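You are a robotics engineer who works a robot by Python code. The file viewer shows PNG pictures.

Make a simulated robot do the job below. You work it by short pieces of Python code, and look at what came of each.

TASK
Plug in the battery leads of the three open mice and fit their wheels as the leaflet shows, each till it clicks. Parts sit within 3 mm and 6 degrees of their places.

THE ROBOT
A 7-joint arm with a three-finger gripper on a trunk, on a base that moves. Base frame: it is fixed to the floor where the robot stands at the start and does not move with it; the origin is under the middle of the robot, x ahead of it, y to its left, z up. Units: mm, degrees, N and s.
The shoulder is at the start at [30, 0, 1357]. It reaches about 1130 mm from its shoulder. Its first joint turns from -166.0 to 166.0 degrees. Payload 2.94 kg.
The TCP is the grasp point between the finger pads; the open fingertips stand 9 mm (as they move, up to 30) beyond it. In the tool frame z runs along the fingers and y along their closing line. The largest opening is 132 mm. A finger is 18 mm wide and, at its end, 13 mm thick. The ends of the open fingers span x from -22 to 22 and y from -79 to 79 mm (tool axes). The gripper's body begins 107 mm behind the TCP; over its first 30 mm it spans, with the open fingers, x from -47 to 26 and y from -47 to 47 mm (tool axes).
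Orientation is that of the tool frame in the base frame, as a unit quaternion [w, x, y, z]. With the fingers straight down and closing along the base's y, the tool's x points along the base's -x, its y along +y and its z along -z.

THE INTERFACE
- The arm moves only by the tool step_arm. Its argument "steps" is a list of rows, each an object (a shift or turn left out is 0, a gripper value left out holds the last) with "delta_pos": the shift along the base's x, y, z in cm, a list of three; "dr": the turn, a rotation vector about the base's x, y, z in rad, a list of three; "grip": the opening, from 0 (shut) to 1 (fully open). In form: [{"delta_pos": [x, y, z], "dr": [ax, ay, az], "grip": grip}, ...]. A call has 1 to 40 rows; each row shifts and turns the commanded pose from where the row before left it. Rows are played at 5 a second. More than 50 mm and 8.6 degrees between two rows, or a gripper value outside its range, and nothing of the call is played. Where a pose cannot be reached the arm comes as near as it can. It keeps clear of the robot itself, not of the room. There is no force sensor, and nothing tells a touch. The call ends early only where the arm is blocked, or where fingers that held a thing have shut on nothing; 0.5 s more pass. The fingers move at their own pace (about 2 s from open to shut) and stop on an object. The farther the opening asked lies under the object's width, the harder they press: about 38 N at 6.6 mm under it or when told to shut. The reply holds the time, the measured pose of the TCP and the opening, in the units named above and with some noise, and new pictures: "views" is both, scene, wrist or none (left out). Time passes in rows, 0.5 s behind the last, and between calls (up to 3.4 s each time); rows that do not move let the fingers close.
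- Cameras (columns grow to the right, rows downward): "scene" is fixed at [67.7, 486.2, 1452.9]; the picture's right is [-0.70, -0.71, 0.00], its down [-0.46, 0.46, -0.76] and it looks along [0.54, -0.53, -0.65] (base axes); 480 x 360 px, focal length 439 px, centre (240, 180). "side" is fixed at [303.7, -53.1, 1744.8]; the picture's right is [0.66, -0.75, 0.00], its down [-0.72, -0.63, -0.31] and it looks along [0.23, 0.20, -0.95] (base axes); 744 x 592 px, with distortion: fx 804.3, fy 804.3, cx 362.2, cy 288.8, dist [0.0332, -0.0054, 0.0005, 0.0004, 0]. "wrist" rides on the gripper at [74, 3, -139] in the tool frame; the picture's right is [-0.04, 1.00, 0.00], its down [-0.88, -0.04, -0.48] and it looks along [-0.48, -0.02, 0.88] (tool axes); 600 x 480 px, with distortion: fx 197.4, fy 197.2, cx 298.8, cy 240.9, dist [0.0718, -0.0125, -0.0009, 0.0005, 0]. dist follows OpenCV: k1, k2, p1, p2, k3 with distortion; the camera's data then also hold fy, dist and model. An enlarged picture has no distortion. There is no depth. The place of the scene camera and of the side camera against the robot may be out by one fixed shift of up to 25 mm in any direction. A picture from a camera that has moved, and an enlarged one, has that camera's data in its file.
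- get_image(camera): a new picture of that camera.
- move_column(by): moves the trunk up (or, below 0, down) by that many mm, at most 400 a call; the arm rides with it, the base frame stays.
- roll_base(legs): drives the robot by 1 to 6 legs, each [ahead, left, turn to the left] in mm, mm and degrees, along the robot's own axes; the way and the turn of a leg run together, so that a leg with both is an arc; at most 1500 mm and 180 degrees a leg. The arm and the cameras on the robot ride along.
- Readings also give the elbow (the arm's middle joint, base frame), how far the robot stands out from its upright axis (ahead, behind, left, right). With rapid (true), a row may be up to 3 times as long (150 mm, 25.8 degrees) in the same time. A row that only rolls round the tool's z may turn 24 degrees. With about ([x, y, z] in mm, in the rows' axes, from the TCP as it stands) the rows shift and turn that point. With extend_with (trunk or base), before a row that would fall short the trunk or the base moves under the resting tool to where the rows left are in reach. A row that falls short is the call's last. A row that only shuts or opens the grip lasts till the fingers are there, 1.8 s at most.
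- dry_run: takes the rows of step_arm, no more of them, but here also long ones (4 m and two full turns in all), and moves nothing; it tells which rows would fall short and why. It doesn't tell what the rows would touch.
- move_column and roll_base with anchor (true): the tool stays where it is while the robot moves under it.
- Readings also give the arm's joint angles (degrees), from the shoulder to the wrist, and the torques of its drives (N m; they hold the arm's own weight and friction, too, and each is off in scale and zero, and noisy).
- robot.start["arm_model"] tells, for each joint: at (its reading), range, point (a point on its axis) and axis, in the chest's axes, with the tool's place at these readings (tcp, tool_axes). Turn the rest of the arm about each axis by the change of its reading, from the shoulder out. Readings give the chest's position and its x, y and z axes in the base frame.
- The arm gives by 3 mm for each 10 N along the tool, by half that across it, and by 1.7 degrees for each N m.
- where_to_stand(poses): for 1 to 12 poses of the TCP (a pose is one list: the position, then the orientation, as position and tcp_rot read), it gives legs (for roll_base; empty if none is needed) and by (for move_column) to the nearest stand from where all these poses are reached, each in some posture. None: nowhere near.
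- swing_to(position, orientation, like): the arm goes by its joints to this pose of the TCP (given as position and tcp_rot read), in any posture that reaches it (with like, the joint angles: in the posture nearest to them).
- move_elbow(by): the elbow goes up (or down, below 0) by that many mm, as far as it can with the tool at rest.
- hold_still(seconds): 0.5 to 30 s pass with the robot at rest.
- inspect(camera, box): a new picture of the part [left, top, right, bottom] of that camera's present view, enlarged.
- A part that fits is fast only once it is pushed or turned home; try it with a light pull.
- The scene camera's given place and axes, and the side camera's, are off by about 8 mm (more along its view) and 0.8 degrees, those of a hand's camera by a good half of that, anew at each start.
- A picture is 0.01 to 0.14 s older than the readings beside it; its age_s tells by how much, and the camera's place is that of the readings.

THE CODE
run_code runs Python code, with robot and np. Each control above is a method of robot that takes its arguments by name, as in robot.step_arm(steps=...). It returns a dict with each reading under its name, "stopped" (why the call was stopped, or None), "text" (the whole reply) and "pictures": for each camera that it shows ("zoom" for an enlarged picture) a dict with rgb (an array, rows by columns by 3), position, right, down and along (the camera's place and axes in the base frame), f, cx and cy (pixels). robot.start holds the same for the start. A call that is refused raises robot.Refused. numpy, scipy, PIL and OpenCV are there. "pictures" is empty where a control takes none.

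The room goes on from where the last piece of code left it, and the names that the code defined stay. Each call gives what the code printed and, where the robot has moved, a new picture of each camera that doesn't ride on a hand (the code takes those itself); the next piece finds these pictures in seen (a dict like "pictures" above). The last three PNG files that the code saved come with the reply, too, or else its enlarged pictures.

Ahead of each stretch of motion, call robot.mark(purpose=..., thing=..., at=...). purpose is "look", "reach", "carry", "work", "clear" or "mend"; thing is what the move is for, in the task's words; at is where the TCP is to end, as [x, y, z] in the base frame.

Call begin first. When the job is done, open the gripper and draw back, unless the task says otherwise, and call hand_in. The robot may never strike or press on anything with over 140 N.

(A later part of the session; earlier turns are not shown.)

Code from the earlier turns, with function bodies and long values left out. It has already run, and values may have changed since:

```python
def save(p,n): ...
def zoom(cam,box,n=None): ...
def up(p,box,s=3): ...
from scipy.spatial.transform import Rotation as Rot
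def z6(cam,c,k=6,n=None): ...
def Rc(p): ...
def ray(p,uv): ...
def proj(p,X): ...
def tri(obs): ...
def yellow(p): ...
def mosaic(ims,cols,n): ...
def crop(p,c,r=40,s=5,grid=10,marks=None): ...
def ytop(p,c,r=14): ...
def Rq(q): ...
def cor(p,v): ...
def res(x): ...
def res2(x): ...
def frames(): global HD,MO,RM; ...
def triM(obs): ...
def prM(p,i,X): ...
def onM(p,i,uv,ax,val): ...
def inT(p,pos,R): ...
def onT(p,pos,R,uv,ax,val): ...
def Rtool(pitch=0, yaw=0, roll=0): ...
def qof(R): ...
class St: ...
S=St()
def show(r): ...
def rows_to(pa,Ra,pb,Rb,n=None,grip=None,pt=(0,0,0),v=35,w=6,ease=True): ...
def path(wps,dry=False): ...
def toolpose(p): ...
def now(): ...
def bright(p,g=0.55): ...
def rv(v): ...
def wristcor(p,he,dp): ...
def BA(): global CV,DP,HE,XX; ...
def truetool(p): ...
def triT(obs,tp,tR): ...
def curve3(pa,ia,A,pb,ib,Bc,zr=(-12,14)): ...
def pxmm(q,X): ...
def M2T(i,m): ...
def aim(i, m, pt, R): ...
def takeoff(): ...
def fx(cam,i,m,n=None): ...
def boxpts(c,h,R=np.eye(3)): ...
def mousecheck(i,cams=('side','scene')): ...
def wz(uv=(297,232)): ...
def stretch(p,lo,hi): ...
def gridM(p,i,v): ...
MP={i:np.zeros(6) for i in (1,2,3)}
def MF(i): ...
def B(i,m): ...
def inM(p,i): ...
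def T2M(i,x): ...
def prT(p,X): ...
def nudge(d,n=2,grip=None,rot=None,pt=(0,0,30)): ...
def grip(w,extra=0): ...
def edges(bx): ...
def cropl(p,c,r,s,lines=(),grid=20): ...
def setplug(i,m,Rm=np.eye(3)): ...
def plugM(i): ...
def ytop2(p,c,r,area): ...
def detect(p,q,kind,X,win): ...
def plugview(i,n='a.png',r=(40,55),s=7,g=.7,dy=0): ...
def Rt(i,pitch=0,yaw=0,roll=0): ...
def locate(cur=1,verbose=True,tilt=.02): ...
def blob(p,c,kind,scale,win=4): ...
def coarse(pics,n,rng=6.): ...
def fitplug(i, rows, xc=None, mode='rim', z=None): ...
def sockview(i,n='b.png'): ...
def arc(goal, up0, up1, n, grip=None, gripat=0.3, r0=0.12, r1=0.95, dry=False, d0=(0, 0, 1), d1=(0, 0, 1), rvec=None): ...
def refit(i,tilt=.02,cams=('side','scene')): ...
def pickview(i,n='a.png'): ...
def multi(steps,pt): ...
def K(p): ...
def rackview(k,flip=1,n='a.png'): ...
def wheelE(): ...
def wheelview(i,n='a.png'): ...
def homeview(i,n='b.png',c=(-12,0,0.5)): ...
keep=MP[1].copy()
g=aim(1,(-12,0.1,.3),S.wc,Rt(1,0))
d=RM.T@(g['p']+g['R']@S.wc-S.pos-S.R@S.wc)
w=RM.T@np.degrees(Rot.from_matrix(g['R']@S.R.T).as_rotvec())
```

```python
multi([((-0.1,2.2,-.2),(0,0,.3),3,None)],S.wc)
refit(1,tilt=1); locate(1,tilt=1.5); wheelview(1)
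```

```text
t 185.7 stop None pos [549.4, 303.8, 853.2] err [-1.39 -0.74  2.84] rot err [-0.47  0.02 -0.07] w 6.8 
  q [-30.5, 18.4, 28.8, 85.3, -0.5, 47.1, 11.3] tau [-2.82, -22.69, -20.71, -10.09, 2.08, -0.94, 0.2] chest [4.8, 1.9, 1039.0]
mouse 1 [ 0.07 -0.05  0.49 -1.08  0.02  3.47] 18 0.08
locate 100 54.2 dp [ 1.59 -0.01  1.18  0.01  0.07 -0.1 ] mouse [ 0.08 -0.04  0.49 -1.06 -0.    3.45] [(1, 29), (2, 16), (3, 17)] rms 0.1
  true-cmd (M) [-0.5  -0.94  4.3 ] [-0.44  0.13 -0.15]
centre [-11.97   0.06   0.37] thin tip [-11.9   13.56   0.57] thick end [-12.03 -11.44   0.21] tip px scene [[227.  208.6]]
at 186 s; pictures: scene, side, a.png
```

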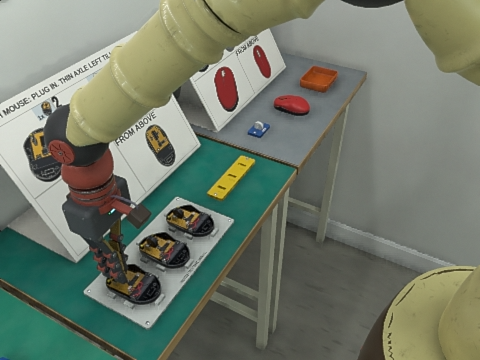

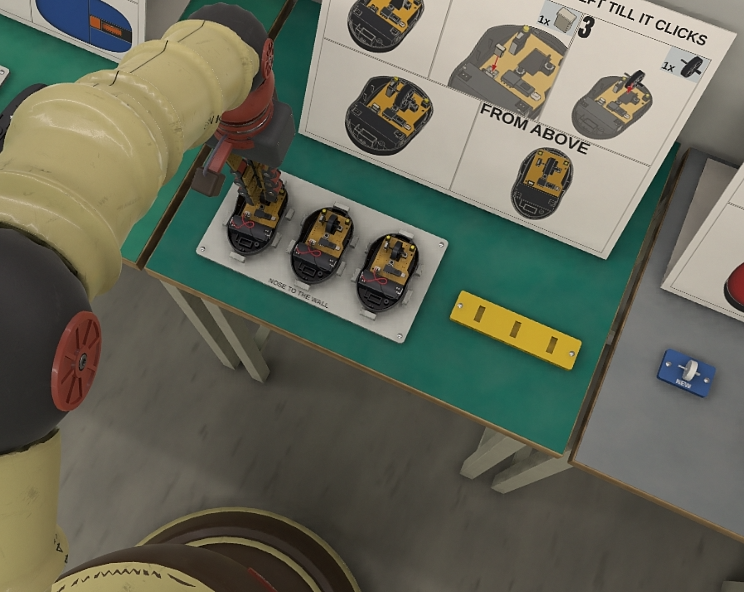

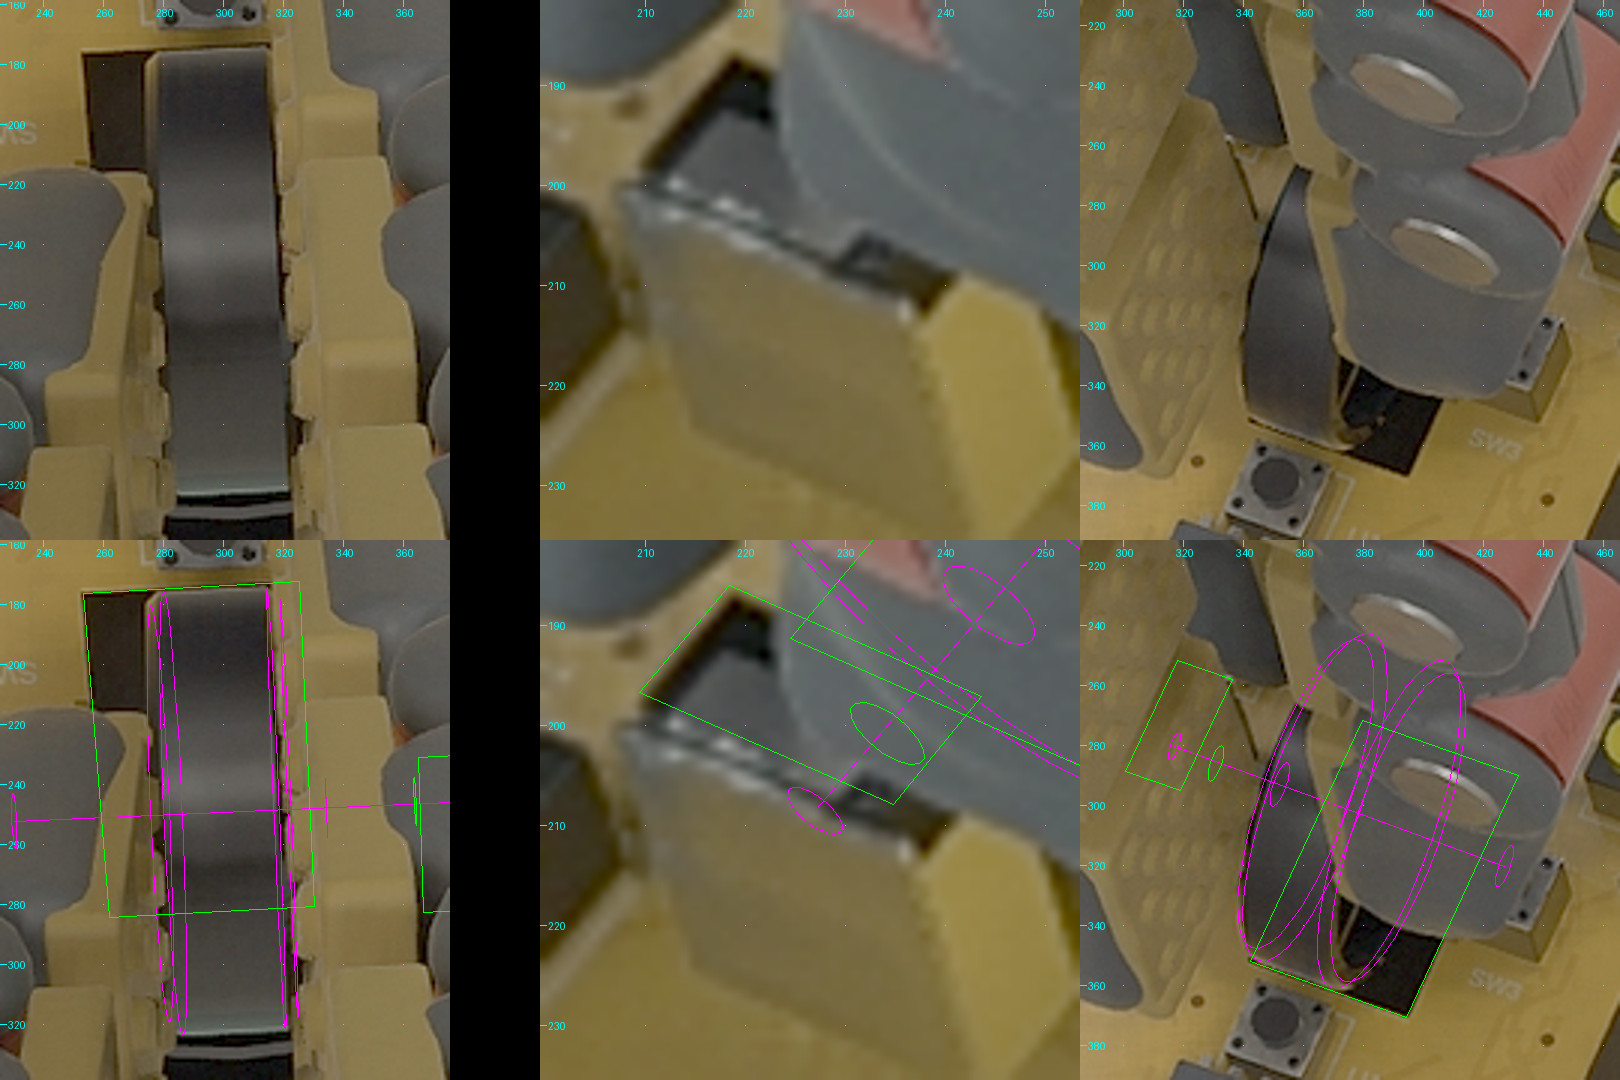

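```python
keep=MP[1].copy(); MP[1]=np.array([0.1,0.2,0,0,0,0.]); S.off=RM@[-.6,1.6,3.6]; S.oR=np.eye(3)
g=aim(1,(-12,0.06,.95),S.wc,Rt(1,0)); MP[1]=keep
d=RM.T@(g['p']+g['R']@S.wc-S.pos-S.R@S.wc); w=RM.T@np.degrees(Rot.from_matrix(g['R']@S.R.T).as_rotvec()); print(d,w)
robot.mark(purpose='work',thing='wheel of the left mouse: light pull',at=g['p'].tolist())
multi([((0,-1.5,0.1),(0,0,-.4),2,None),(d-[0,-1.5,0.1],(0,0,w[2]+.4),4,None)],S.wc)
MP[1]=np.array([0.1,0.2,0,0,0,0.]); refit(1,tilt=1); locate(1,tilt=1.5); wheelview(1)
```

```text
[ 0.146 -4.31   0.8  ] [-0.195  0.248 -3.3  ]
t 187.3 stop None pos [549.7, 301.2, 853.4] err [-2.42  0.78  2.24] rot err [-0.33 -0.05 -0.24] w 6.8 
  q [-30.1, 18.2, 28.8, 85.5, -0.2, 47.0, 14.3] tau [1.48, -23.57, -20.85, -10.64, 0.4, -0.36, 0.16] chest [5.1, 3.6, 1038.9]
mouse 1 [-0.1   0.68  0.46 -1.07  0.03 -0.16] 19 0.1
locate 101 54.1 dp [ 0.51  0.63  1.89 -0.04  0.08  0.04] mouse [-0.06  0.69  0.44 -1.01 -0.03 -0.19] [(1, 28), (2, 17), (3, 17)] rms 0.12
  true-cmd (M) [-0.69  2.15  3.42] [-0.27  0.25 -0.28]
centre [-11.95   0.03   0.31] thin tip [-11.93  13.53   0.53] thick end [-11.97 -11.46   0.13] tip px scene [[221.8 210.7]]
at 187 s; pictures: scene, side, a.png
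```

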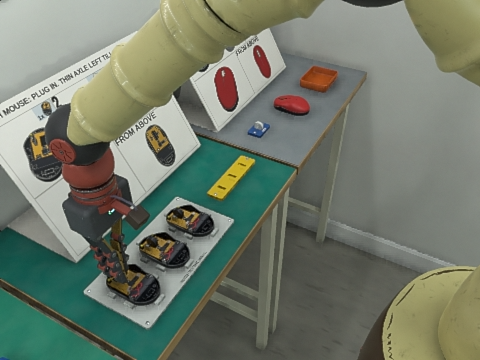

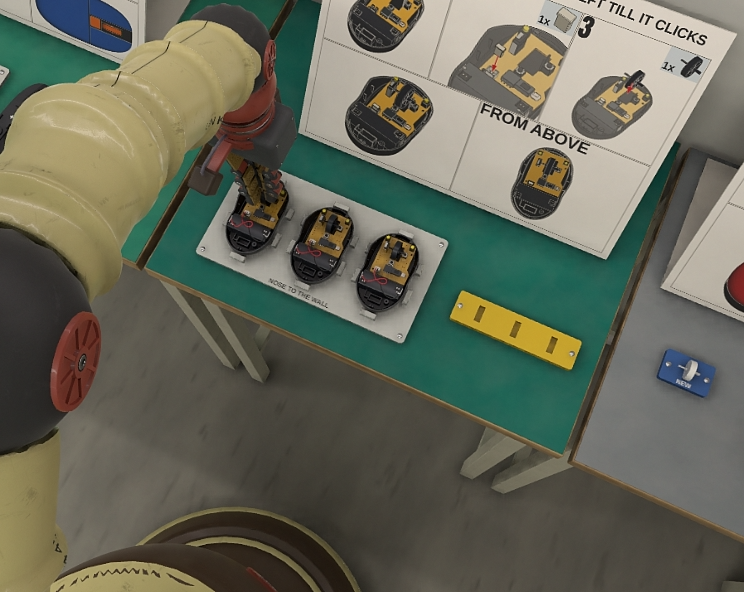

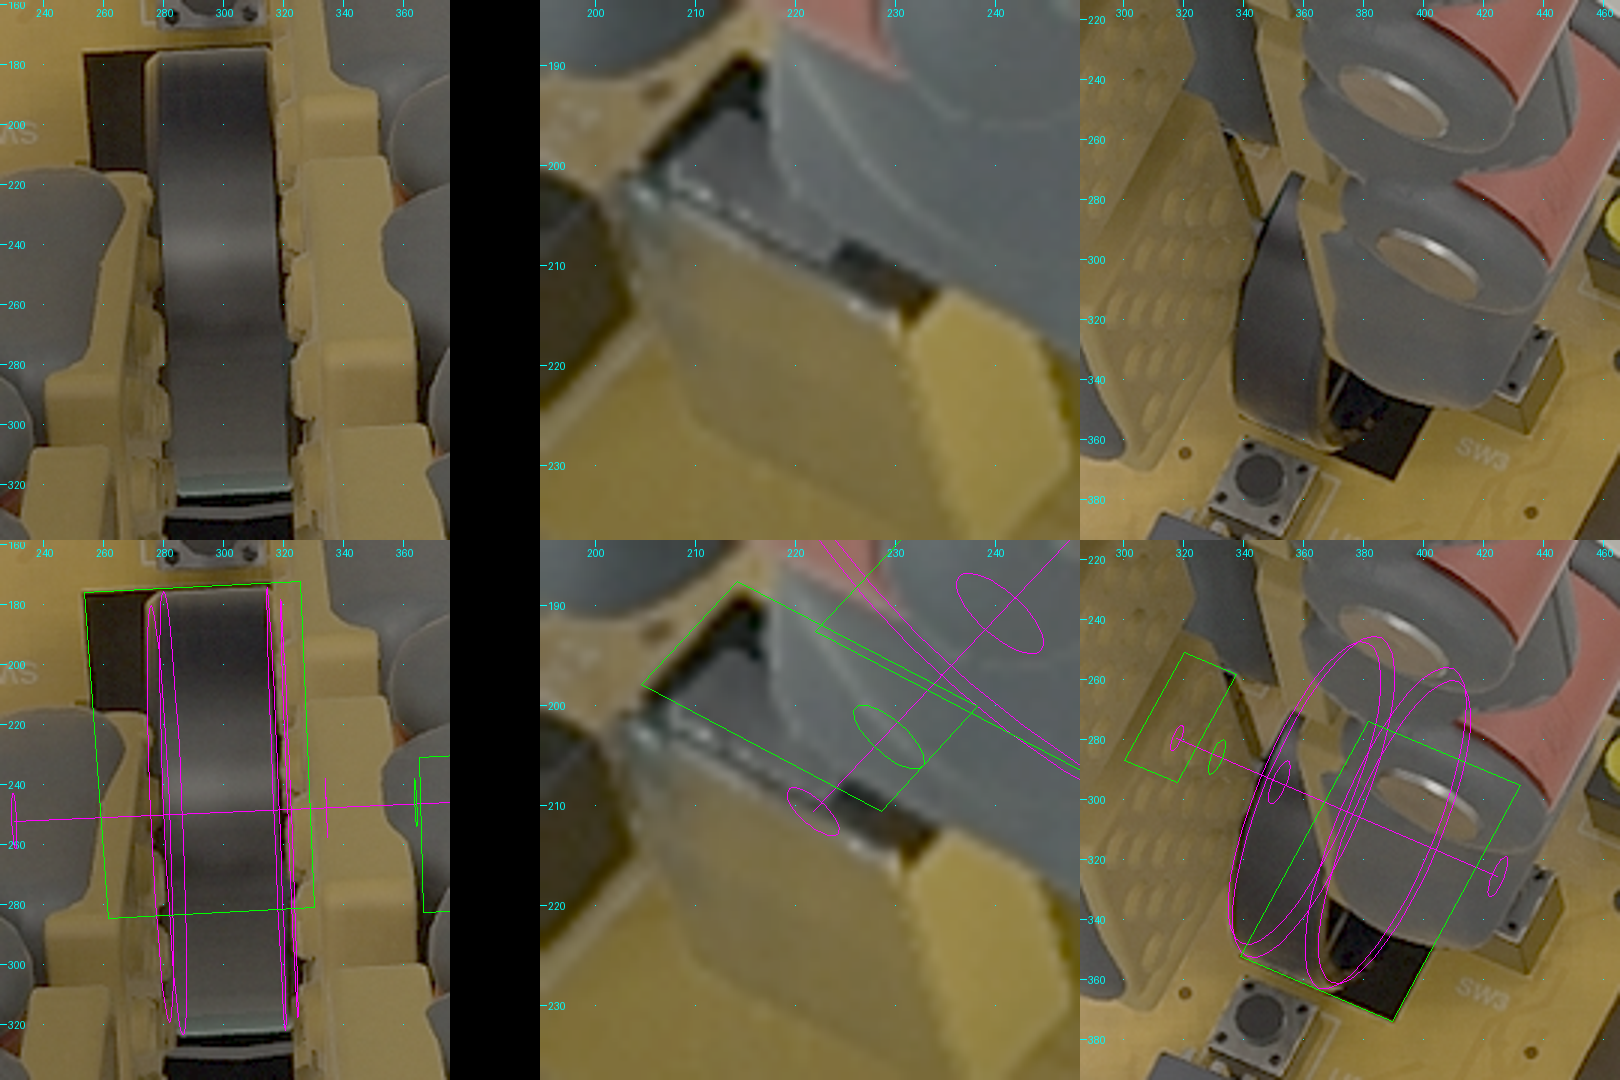

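```python
multi([((0,-.9,0),(0,0,.1),2,None)],S.wc)
MP[1]=np.array([0.,-0.1,0,0,0,0.]); refit(1,tilt=1); locate(1,tilt=1.5); wheelview(1)
```

```text
t 187.7 stop None pos [549.4, 300.9, 852.5] err [-2.98  1.34  1.34] rot err [-0.33 -0.05 -0.34] w 6.8 
  q [-30.0, 18.1, 28.9, 85.6, -0.2, 46.9, 14.1] tau [1.98, -23.76, -20.91, -10.29, 0.34, -0.44, 0.14] chest [5.1, 3.6, 1038.9]
mouse 1 [-0.48 -0.72  0.44 -0.97 -0.   -0.11] 18 0.08
locate 102 53.9 dp [ 2.14 -0.19  1.5  -0.05  0.06  0.05] mouse [-0.47 -0.71  0.47 -1.01  0.   -0.17] [(1, 28), (2, 16), (3, 18)] rms 0.1
  true-cmd (M) [-1.19  1.64  3.67] [-0.21  0.18 -0.37]
centre [-12.04   0.03   0.55] thin tip [-12.02  13.53   0.79] thick end [-12.06 -11.47   0.36] tip px scene [[226.2 207.3]]
at 188 s; pictures: scene, side, a.png
```

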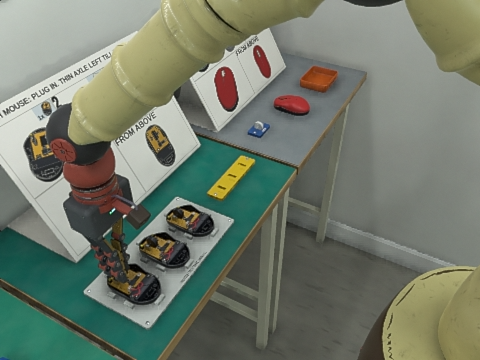

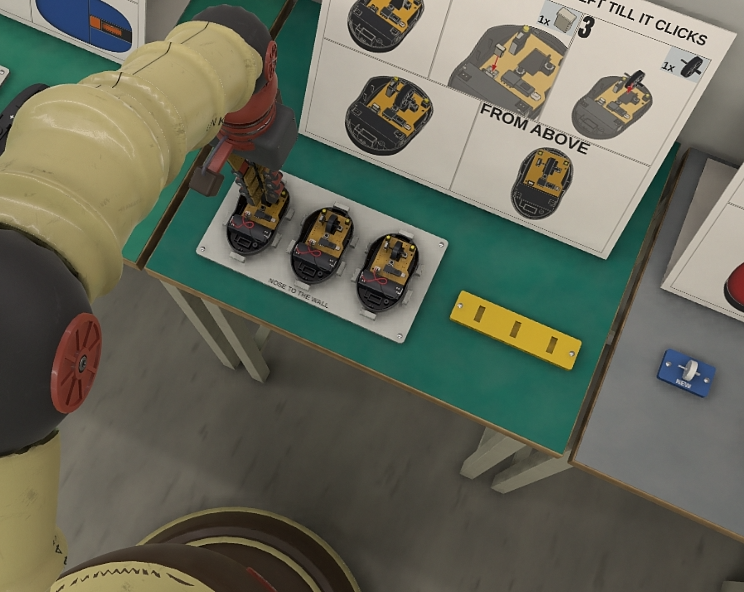

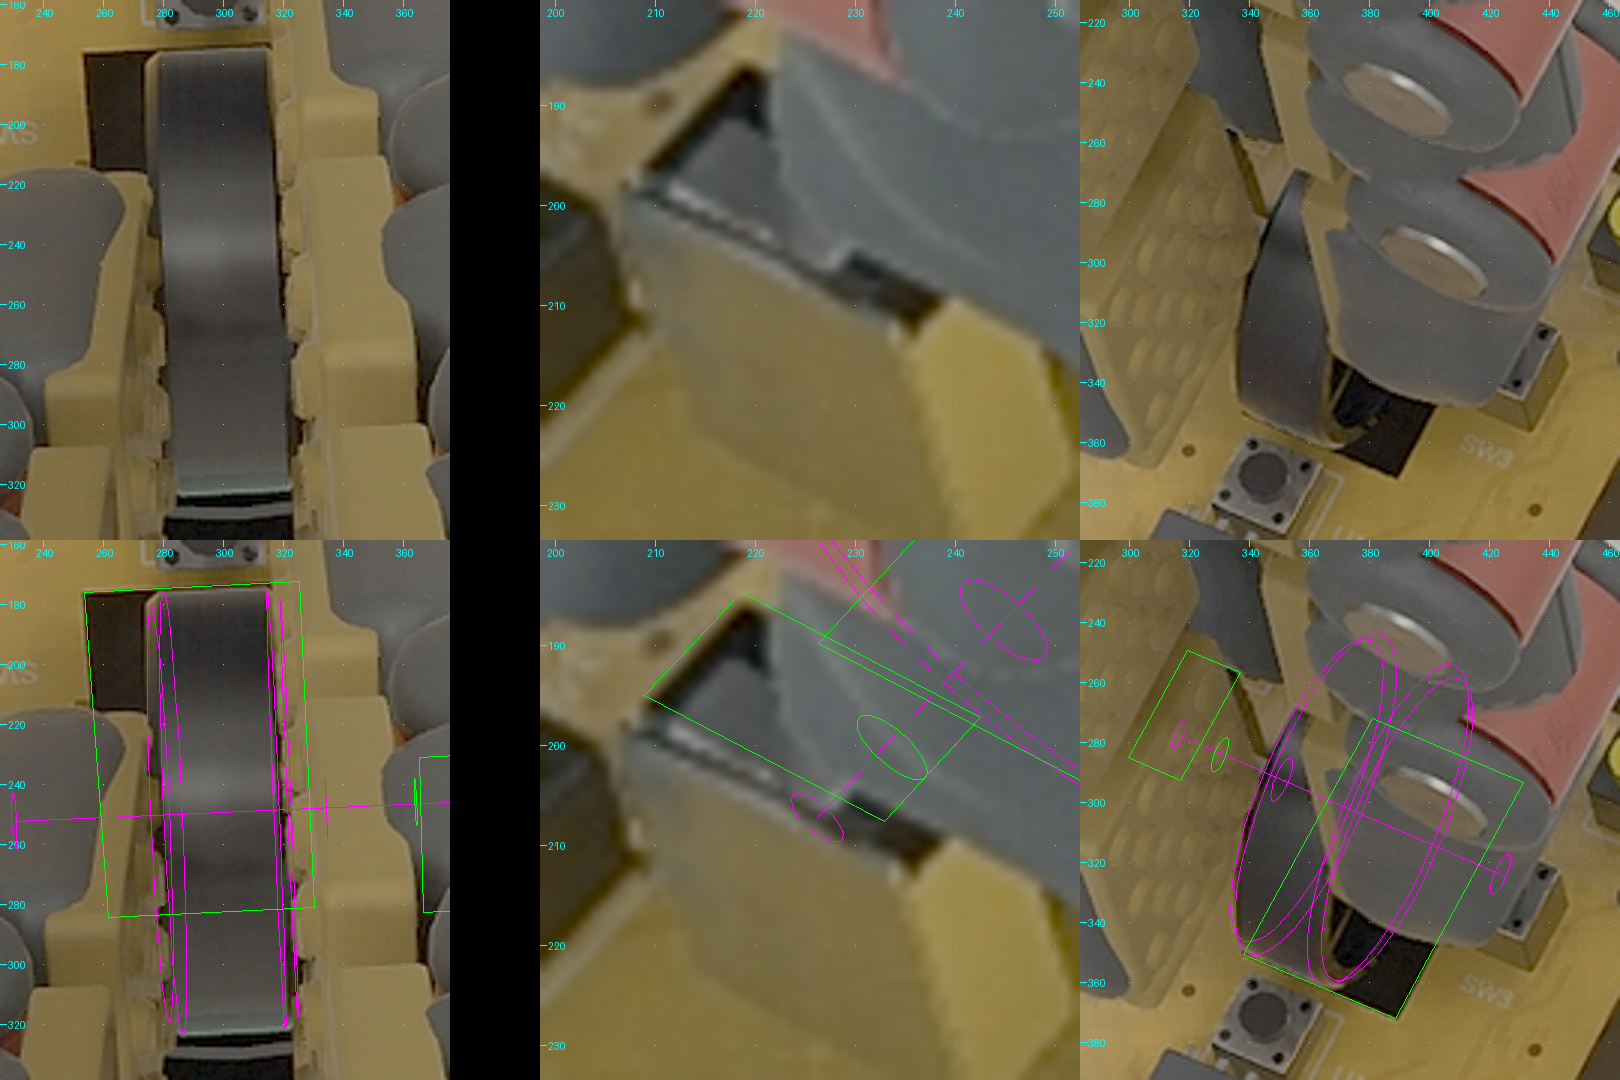

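```python
end=S.pos+RM@[-70,40,130]
robot.mark(purpose='clear',thing='wheel of the left mouse',at=end.tolist())
path([dict(p=S.pos+RM@[0,.35,-.2],n=1,grip=17),dict(n=4,grip=17)])
MP[1][2:5]=0; refit(1,tilt=1); locate(1,tilt=1.); wheelview(1)
g=dict(p=end,R=S.R.copy(),pt=np.array([0,0,30.]))
arc(g,45,25,12,grip=60,gripat=.45,d1=(.6,-.35,-.7),dry=True)
```

```text
t 189.5 stop None pos [548.8, 301.7, 854.0] err [-3.48  1.81  3.04] rot err [-0.46  0.04  0.23] w 16.6 
  q [-30.1, 18.2, 28.8, 85.5, -0.2, 47.1, 13.8] tau [1.05, -22.59, -20.11, -10.03, 0.57, -0.29, 0.11] chest [5.0, 3.4, 1038.9]
mouse 1 [-0.46 -1.    0.37 -3.73  0.84 -0.66] 4 0.14
locate 103 42.5 dp [ 1.31  0.2   0.98  0.02  0.01 -0.05] mouse [-0.01 -1.73  0.45  0.99  0.47  0.07] [(1, 6), (2, 16), (3, 17)] rms 0.1
  true-cmd (M) [-0.98  2.1   3.66] [-0.29  0.28  0.1 ]
centre [-12.37   2.02   0.57] thin tip [-12.4   15.52   0.31] thick end [-12.35  -9.48   0.79] tip px scene [[218.3 215.7]]
[[-0.1, 0.0, 7.7, 0.0], [-0.8, 0.4, 17.4, 0.0], [-3.4, 1.9, 29.1, 0.1], [-8.9, 5.0, 43.2, 0.2], [-17.6, 9.9, 59.5, 0.3], [-28.7, 16.1, 76.7, 0.4], [-40.3, 22.7, 93.0, 0.6], [-50.5, 28.5, 106.4, 0.7], [-58.3, 32.9, 116.3, 0.9], [-63.7, 36.0, 122.8, 0.9], [-67.4, 38.1, 127.1, 1.0], [-70.0, 39.7, 130.2, 1.0]] every row is in reach
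at 190 s; pictures: scene, side, a.png
```

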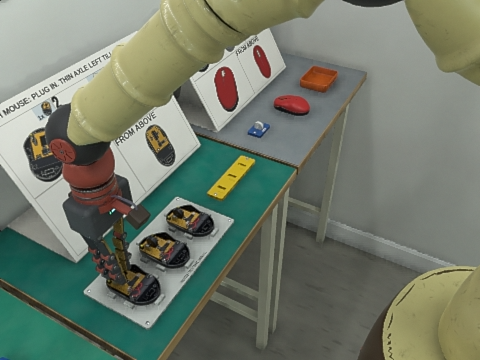

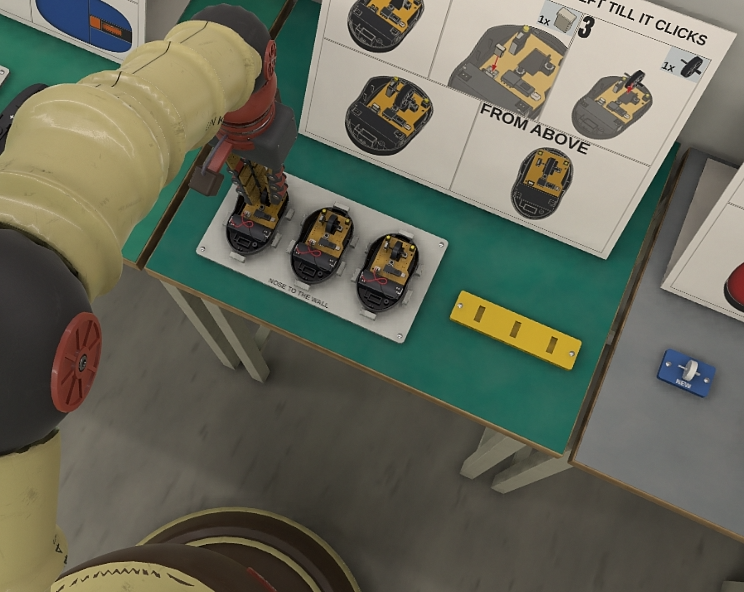

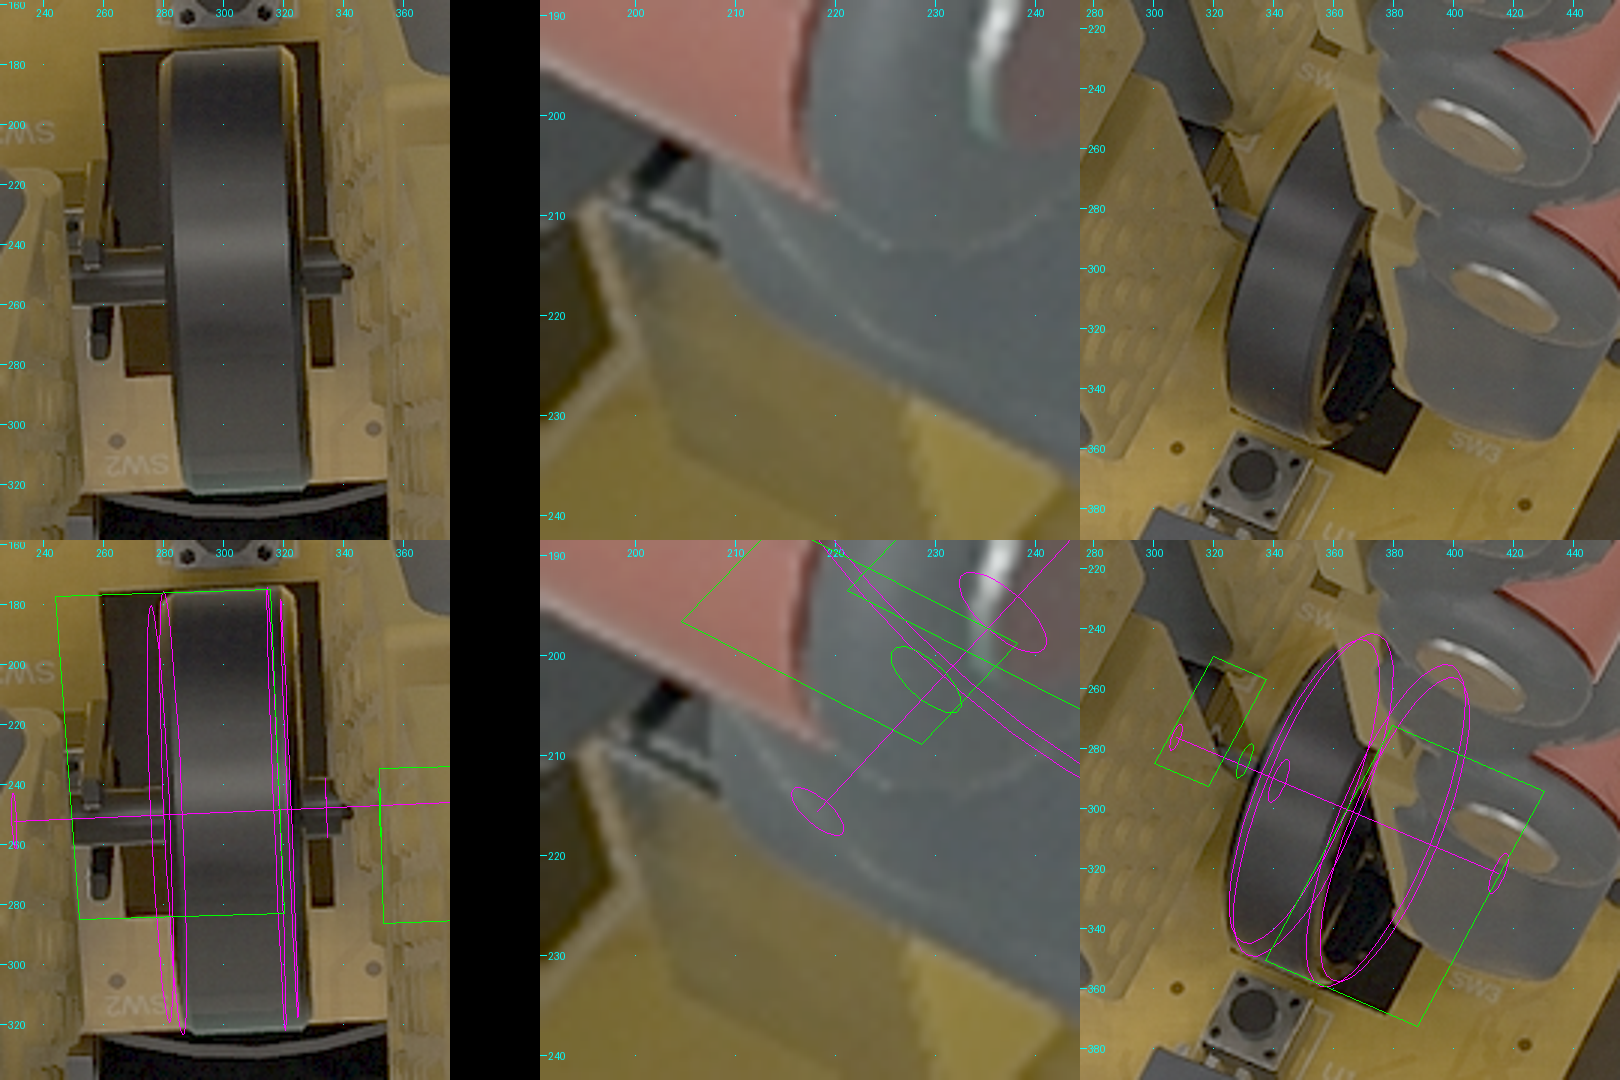

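```python
arc(g,45,25,12,grip=60,gripat=.45,d1=(.6,-.35,-.7))
MP[1]=np.array([-.3,.7,0,0,0,0.2])
for i in (1,2,3):
    MP[i][2:5]=0; refit(i); refit(i)
for i,n in ((1,'a.png'),(2,'b.png'),(3,'c.png')): homeview(i,n,(-12,0.05,.38))
```

```text
t 192.3 stop None pos [470.4, 319.8, 984.0] err [-3.59  1.39  2.84] rot err [ 0.03 -0.12 -0.22] w 59.9 
  q [-35.9, 4.6, 24.7, 92.3, 0.0, 57.7, 19.7] tau [1.78, -17.07, -19.89, -12.42, 0.49, -0.49, 0.08] chest [3.4, 2.7, 1039.0]
mouse 1 [-0.55  0.52  0.01 -0.   -0.    0.82] 22 0.1
mouse 1 [-0.55  0.53  0.01 -0.    0.    0.81] 23 0.11
mouse 2 [-0.73 -0.49  0.   -0.    0.    0.06] 23 0.12
mouse 2 [-0.73 -0.49  0.   -0.    0.    0.06] 23 0.12
mouse 3 [ 0.34  0.59  0.   -0.    0.    0.65] 23 0.15
mouse 3 [ 0.34  0.58  0.   -0.    0.    0.65] 23 0.16
at 192 s; pictures: scene, side, a.png, b.png, c.png
```

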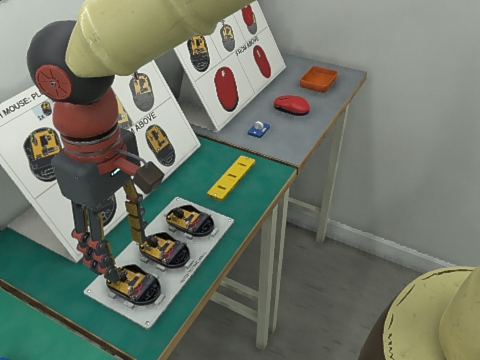

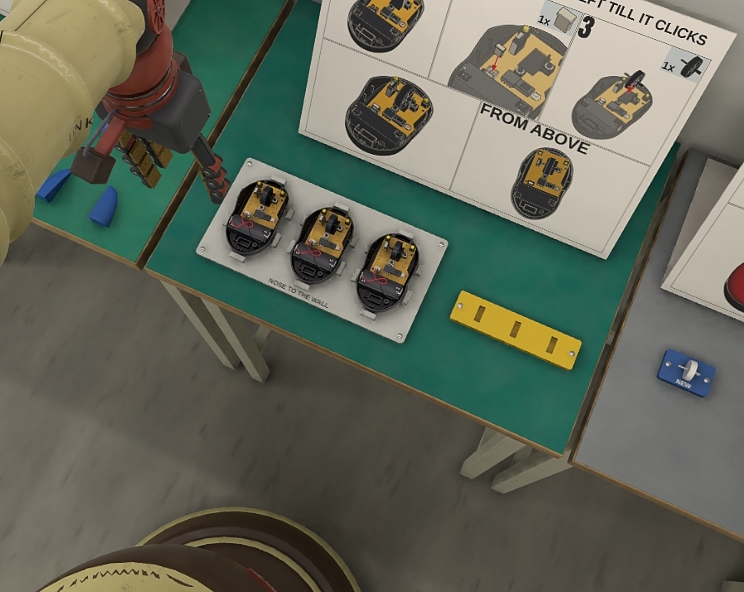

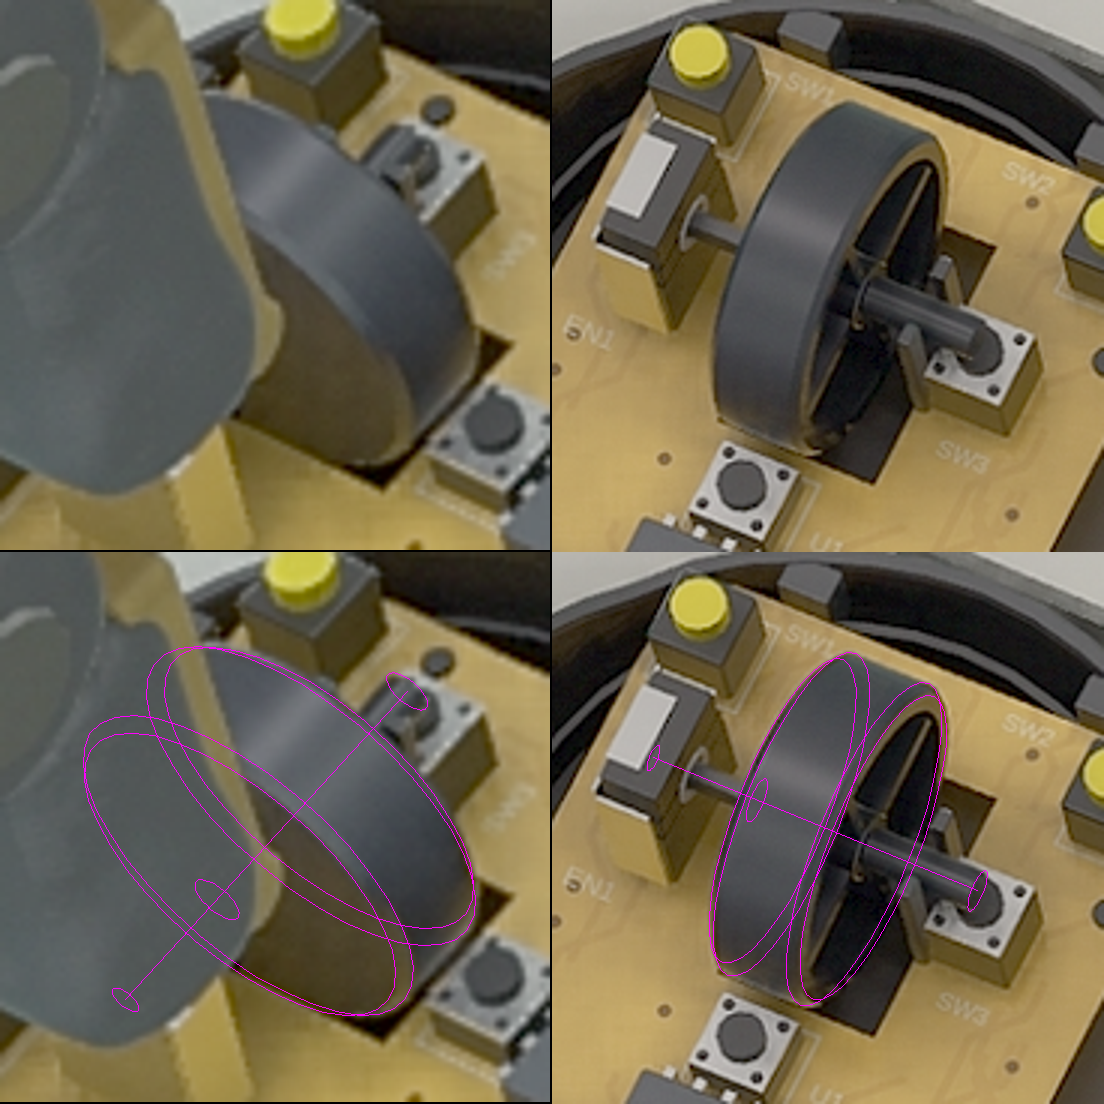

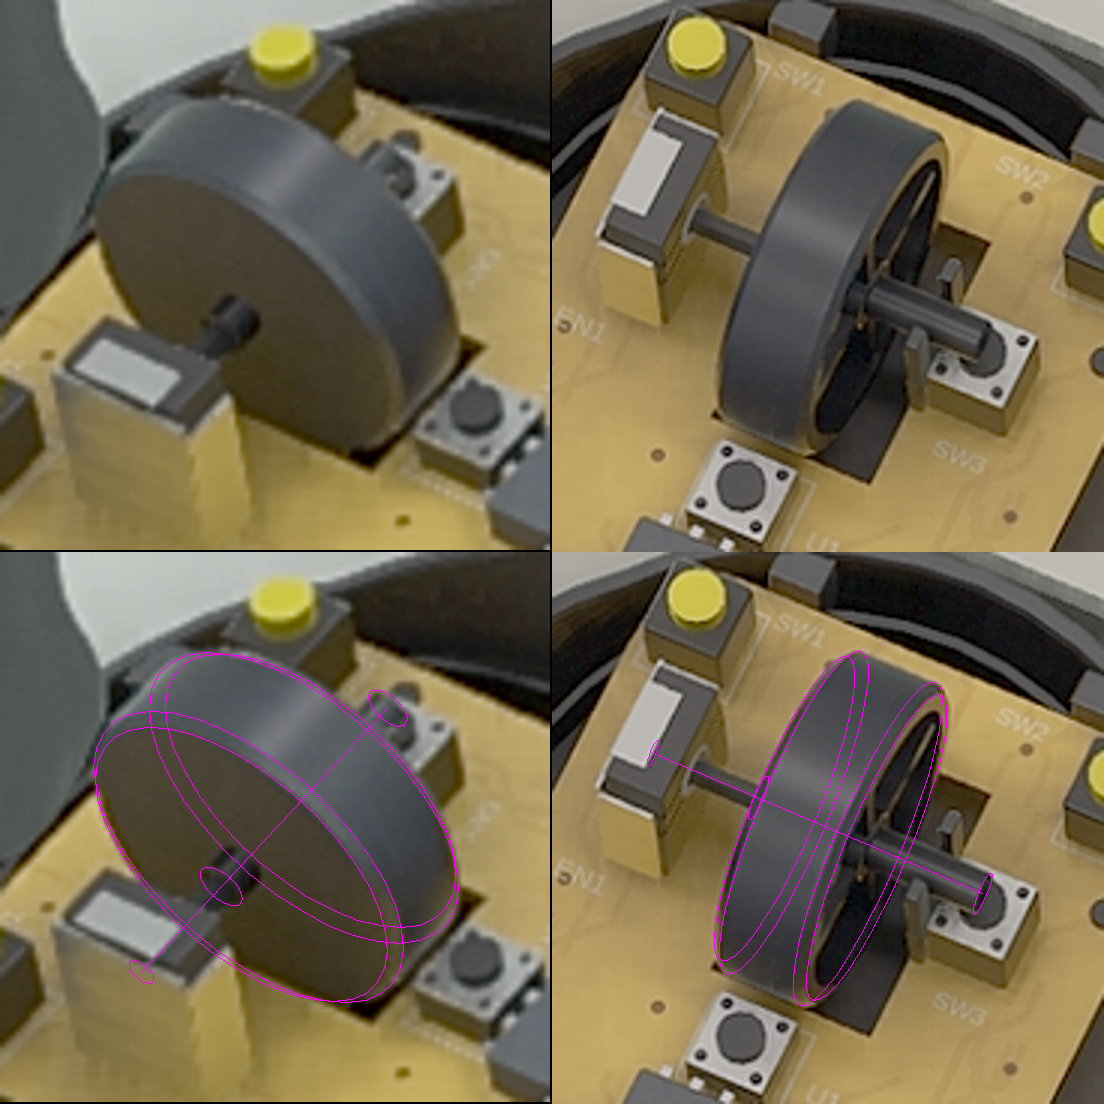

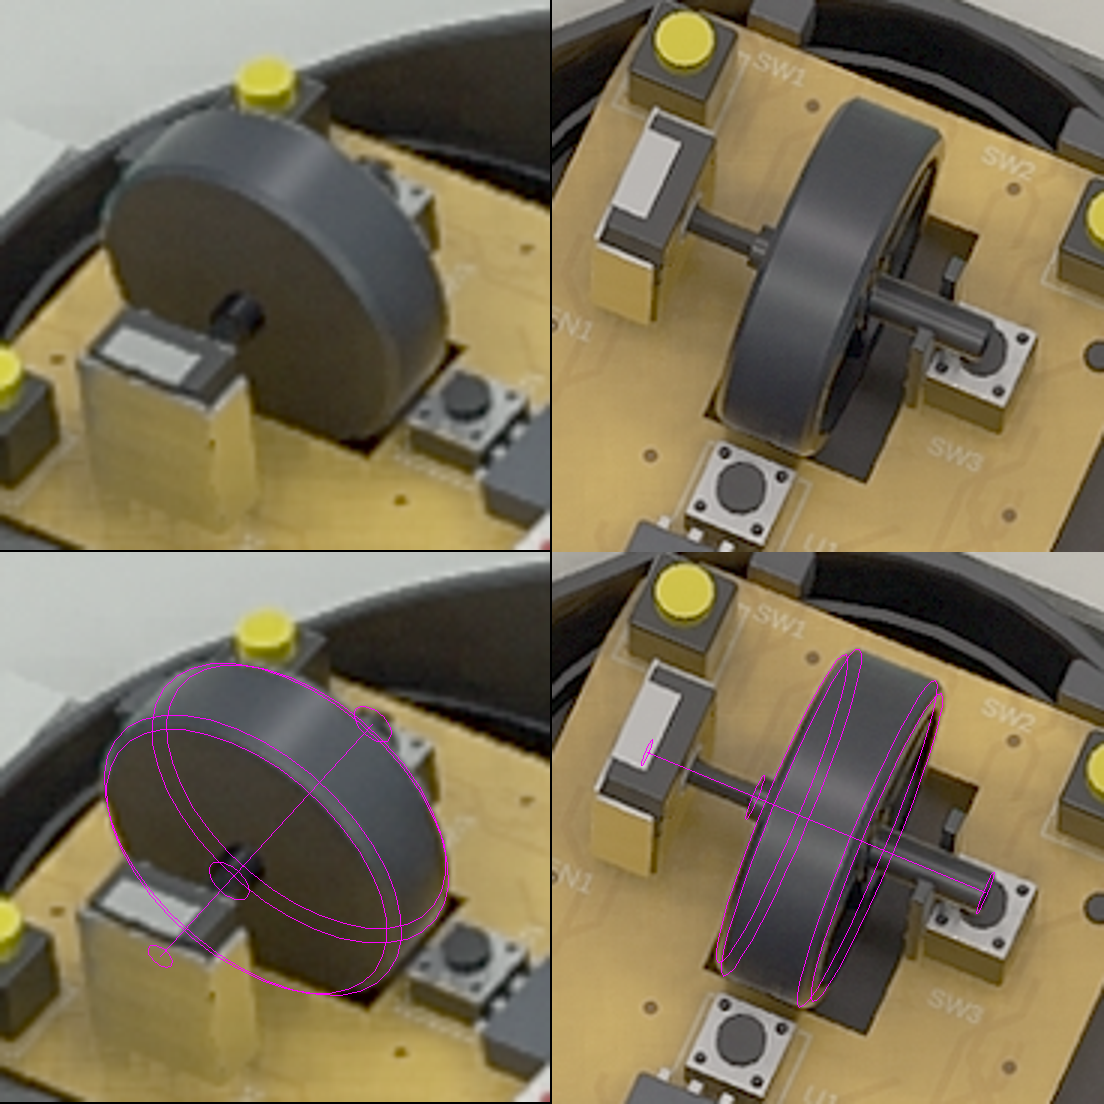

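```python
ims=[]
for cam,r,s in (('scene',30,8),('side',48,5)):
    for i in (1,2,3):
        p=fx(cam,i,(-38,10,0)); ims.append(crop(bright(p,.7),prM(p,i,(-36,13,-3))[0],r,s,0))
mosaic(ims,3,'a.png')
zoom('side',[190,140,460,355],'b.png')
zoom('side',[300,0,744,270],'c.png')
```

```text
at 192 s; pictures: a.png, b.png, c.png
```

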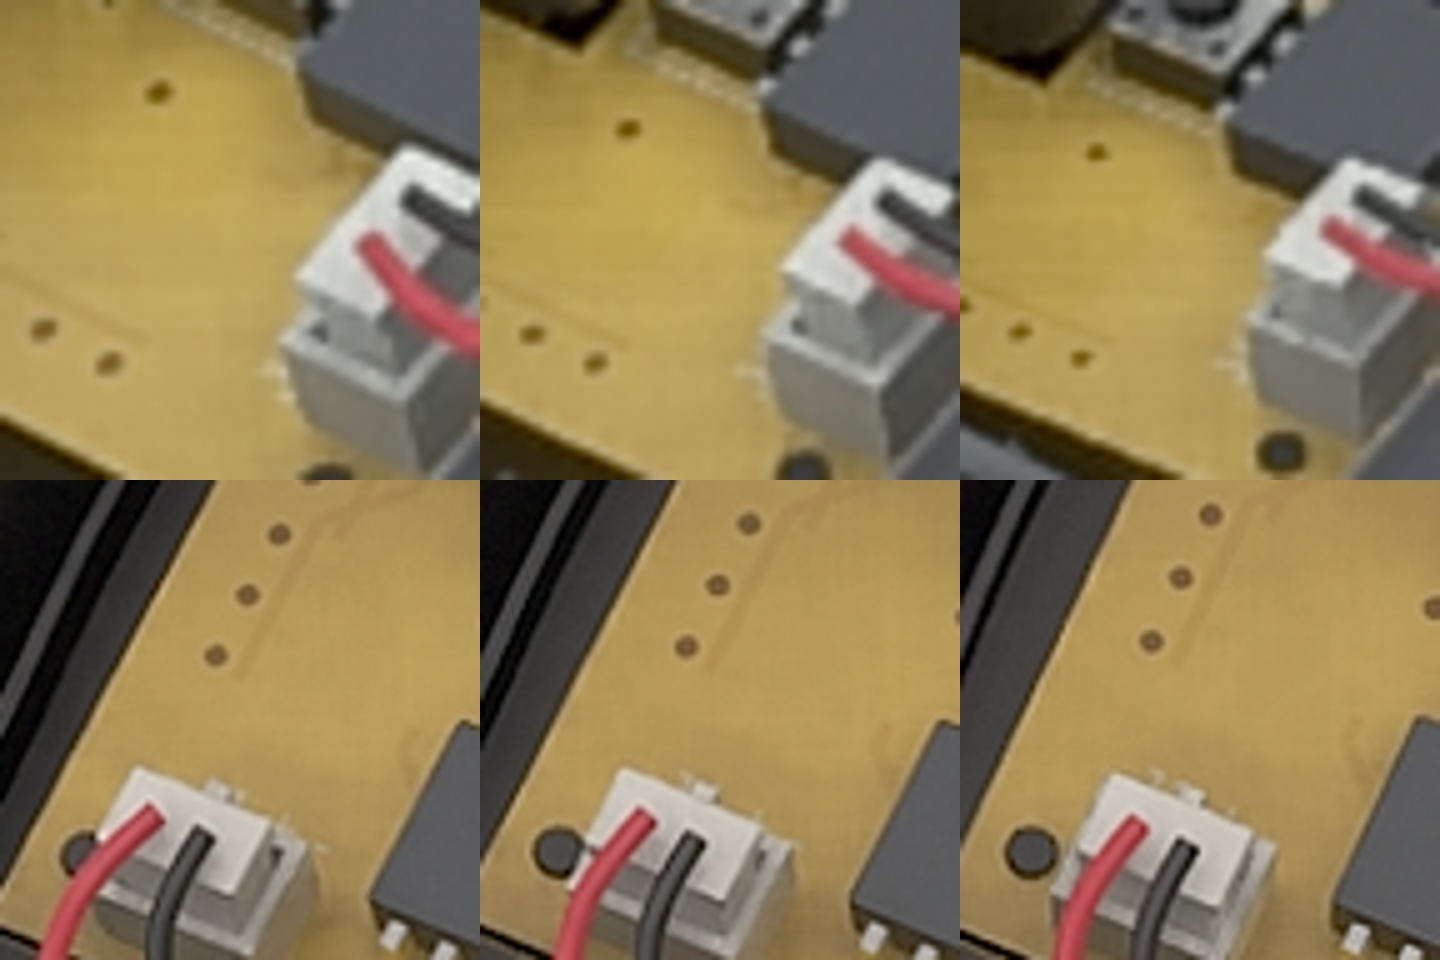

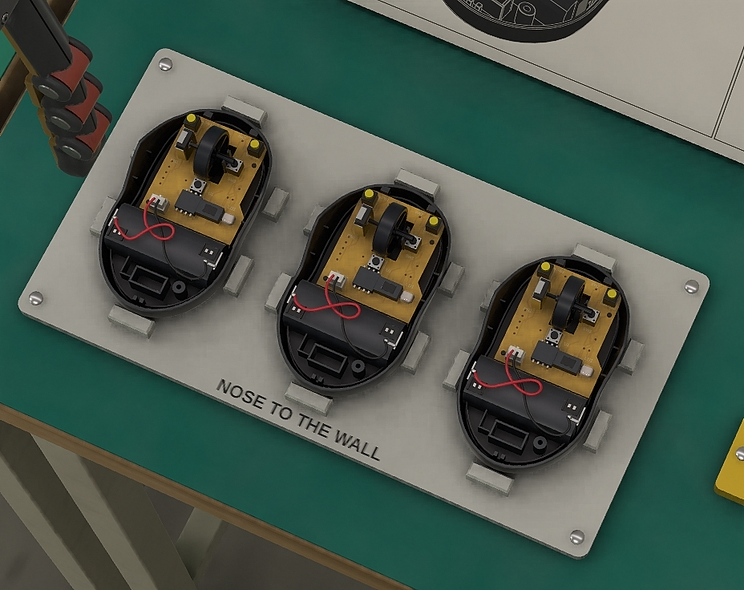

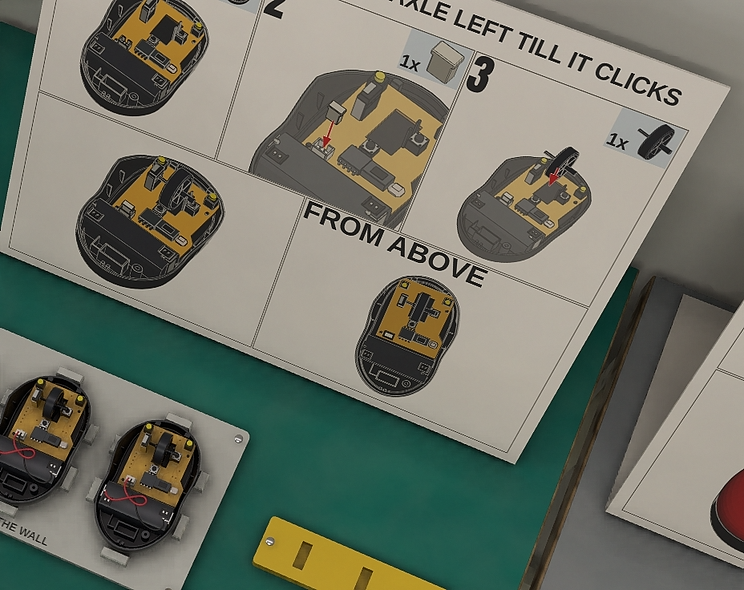

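Request:
hand_in()

```text
Handed in.
```

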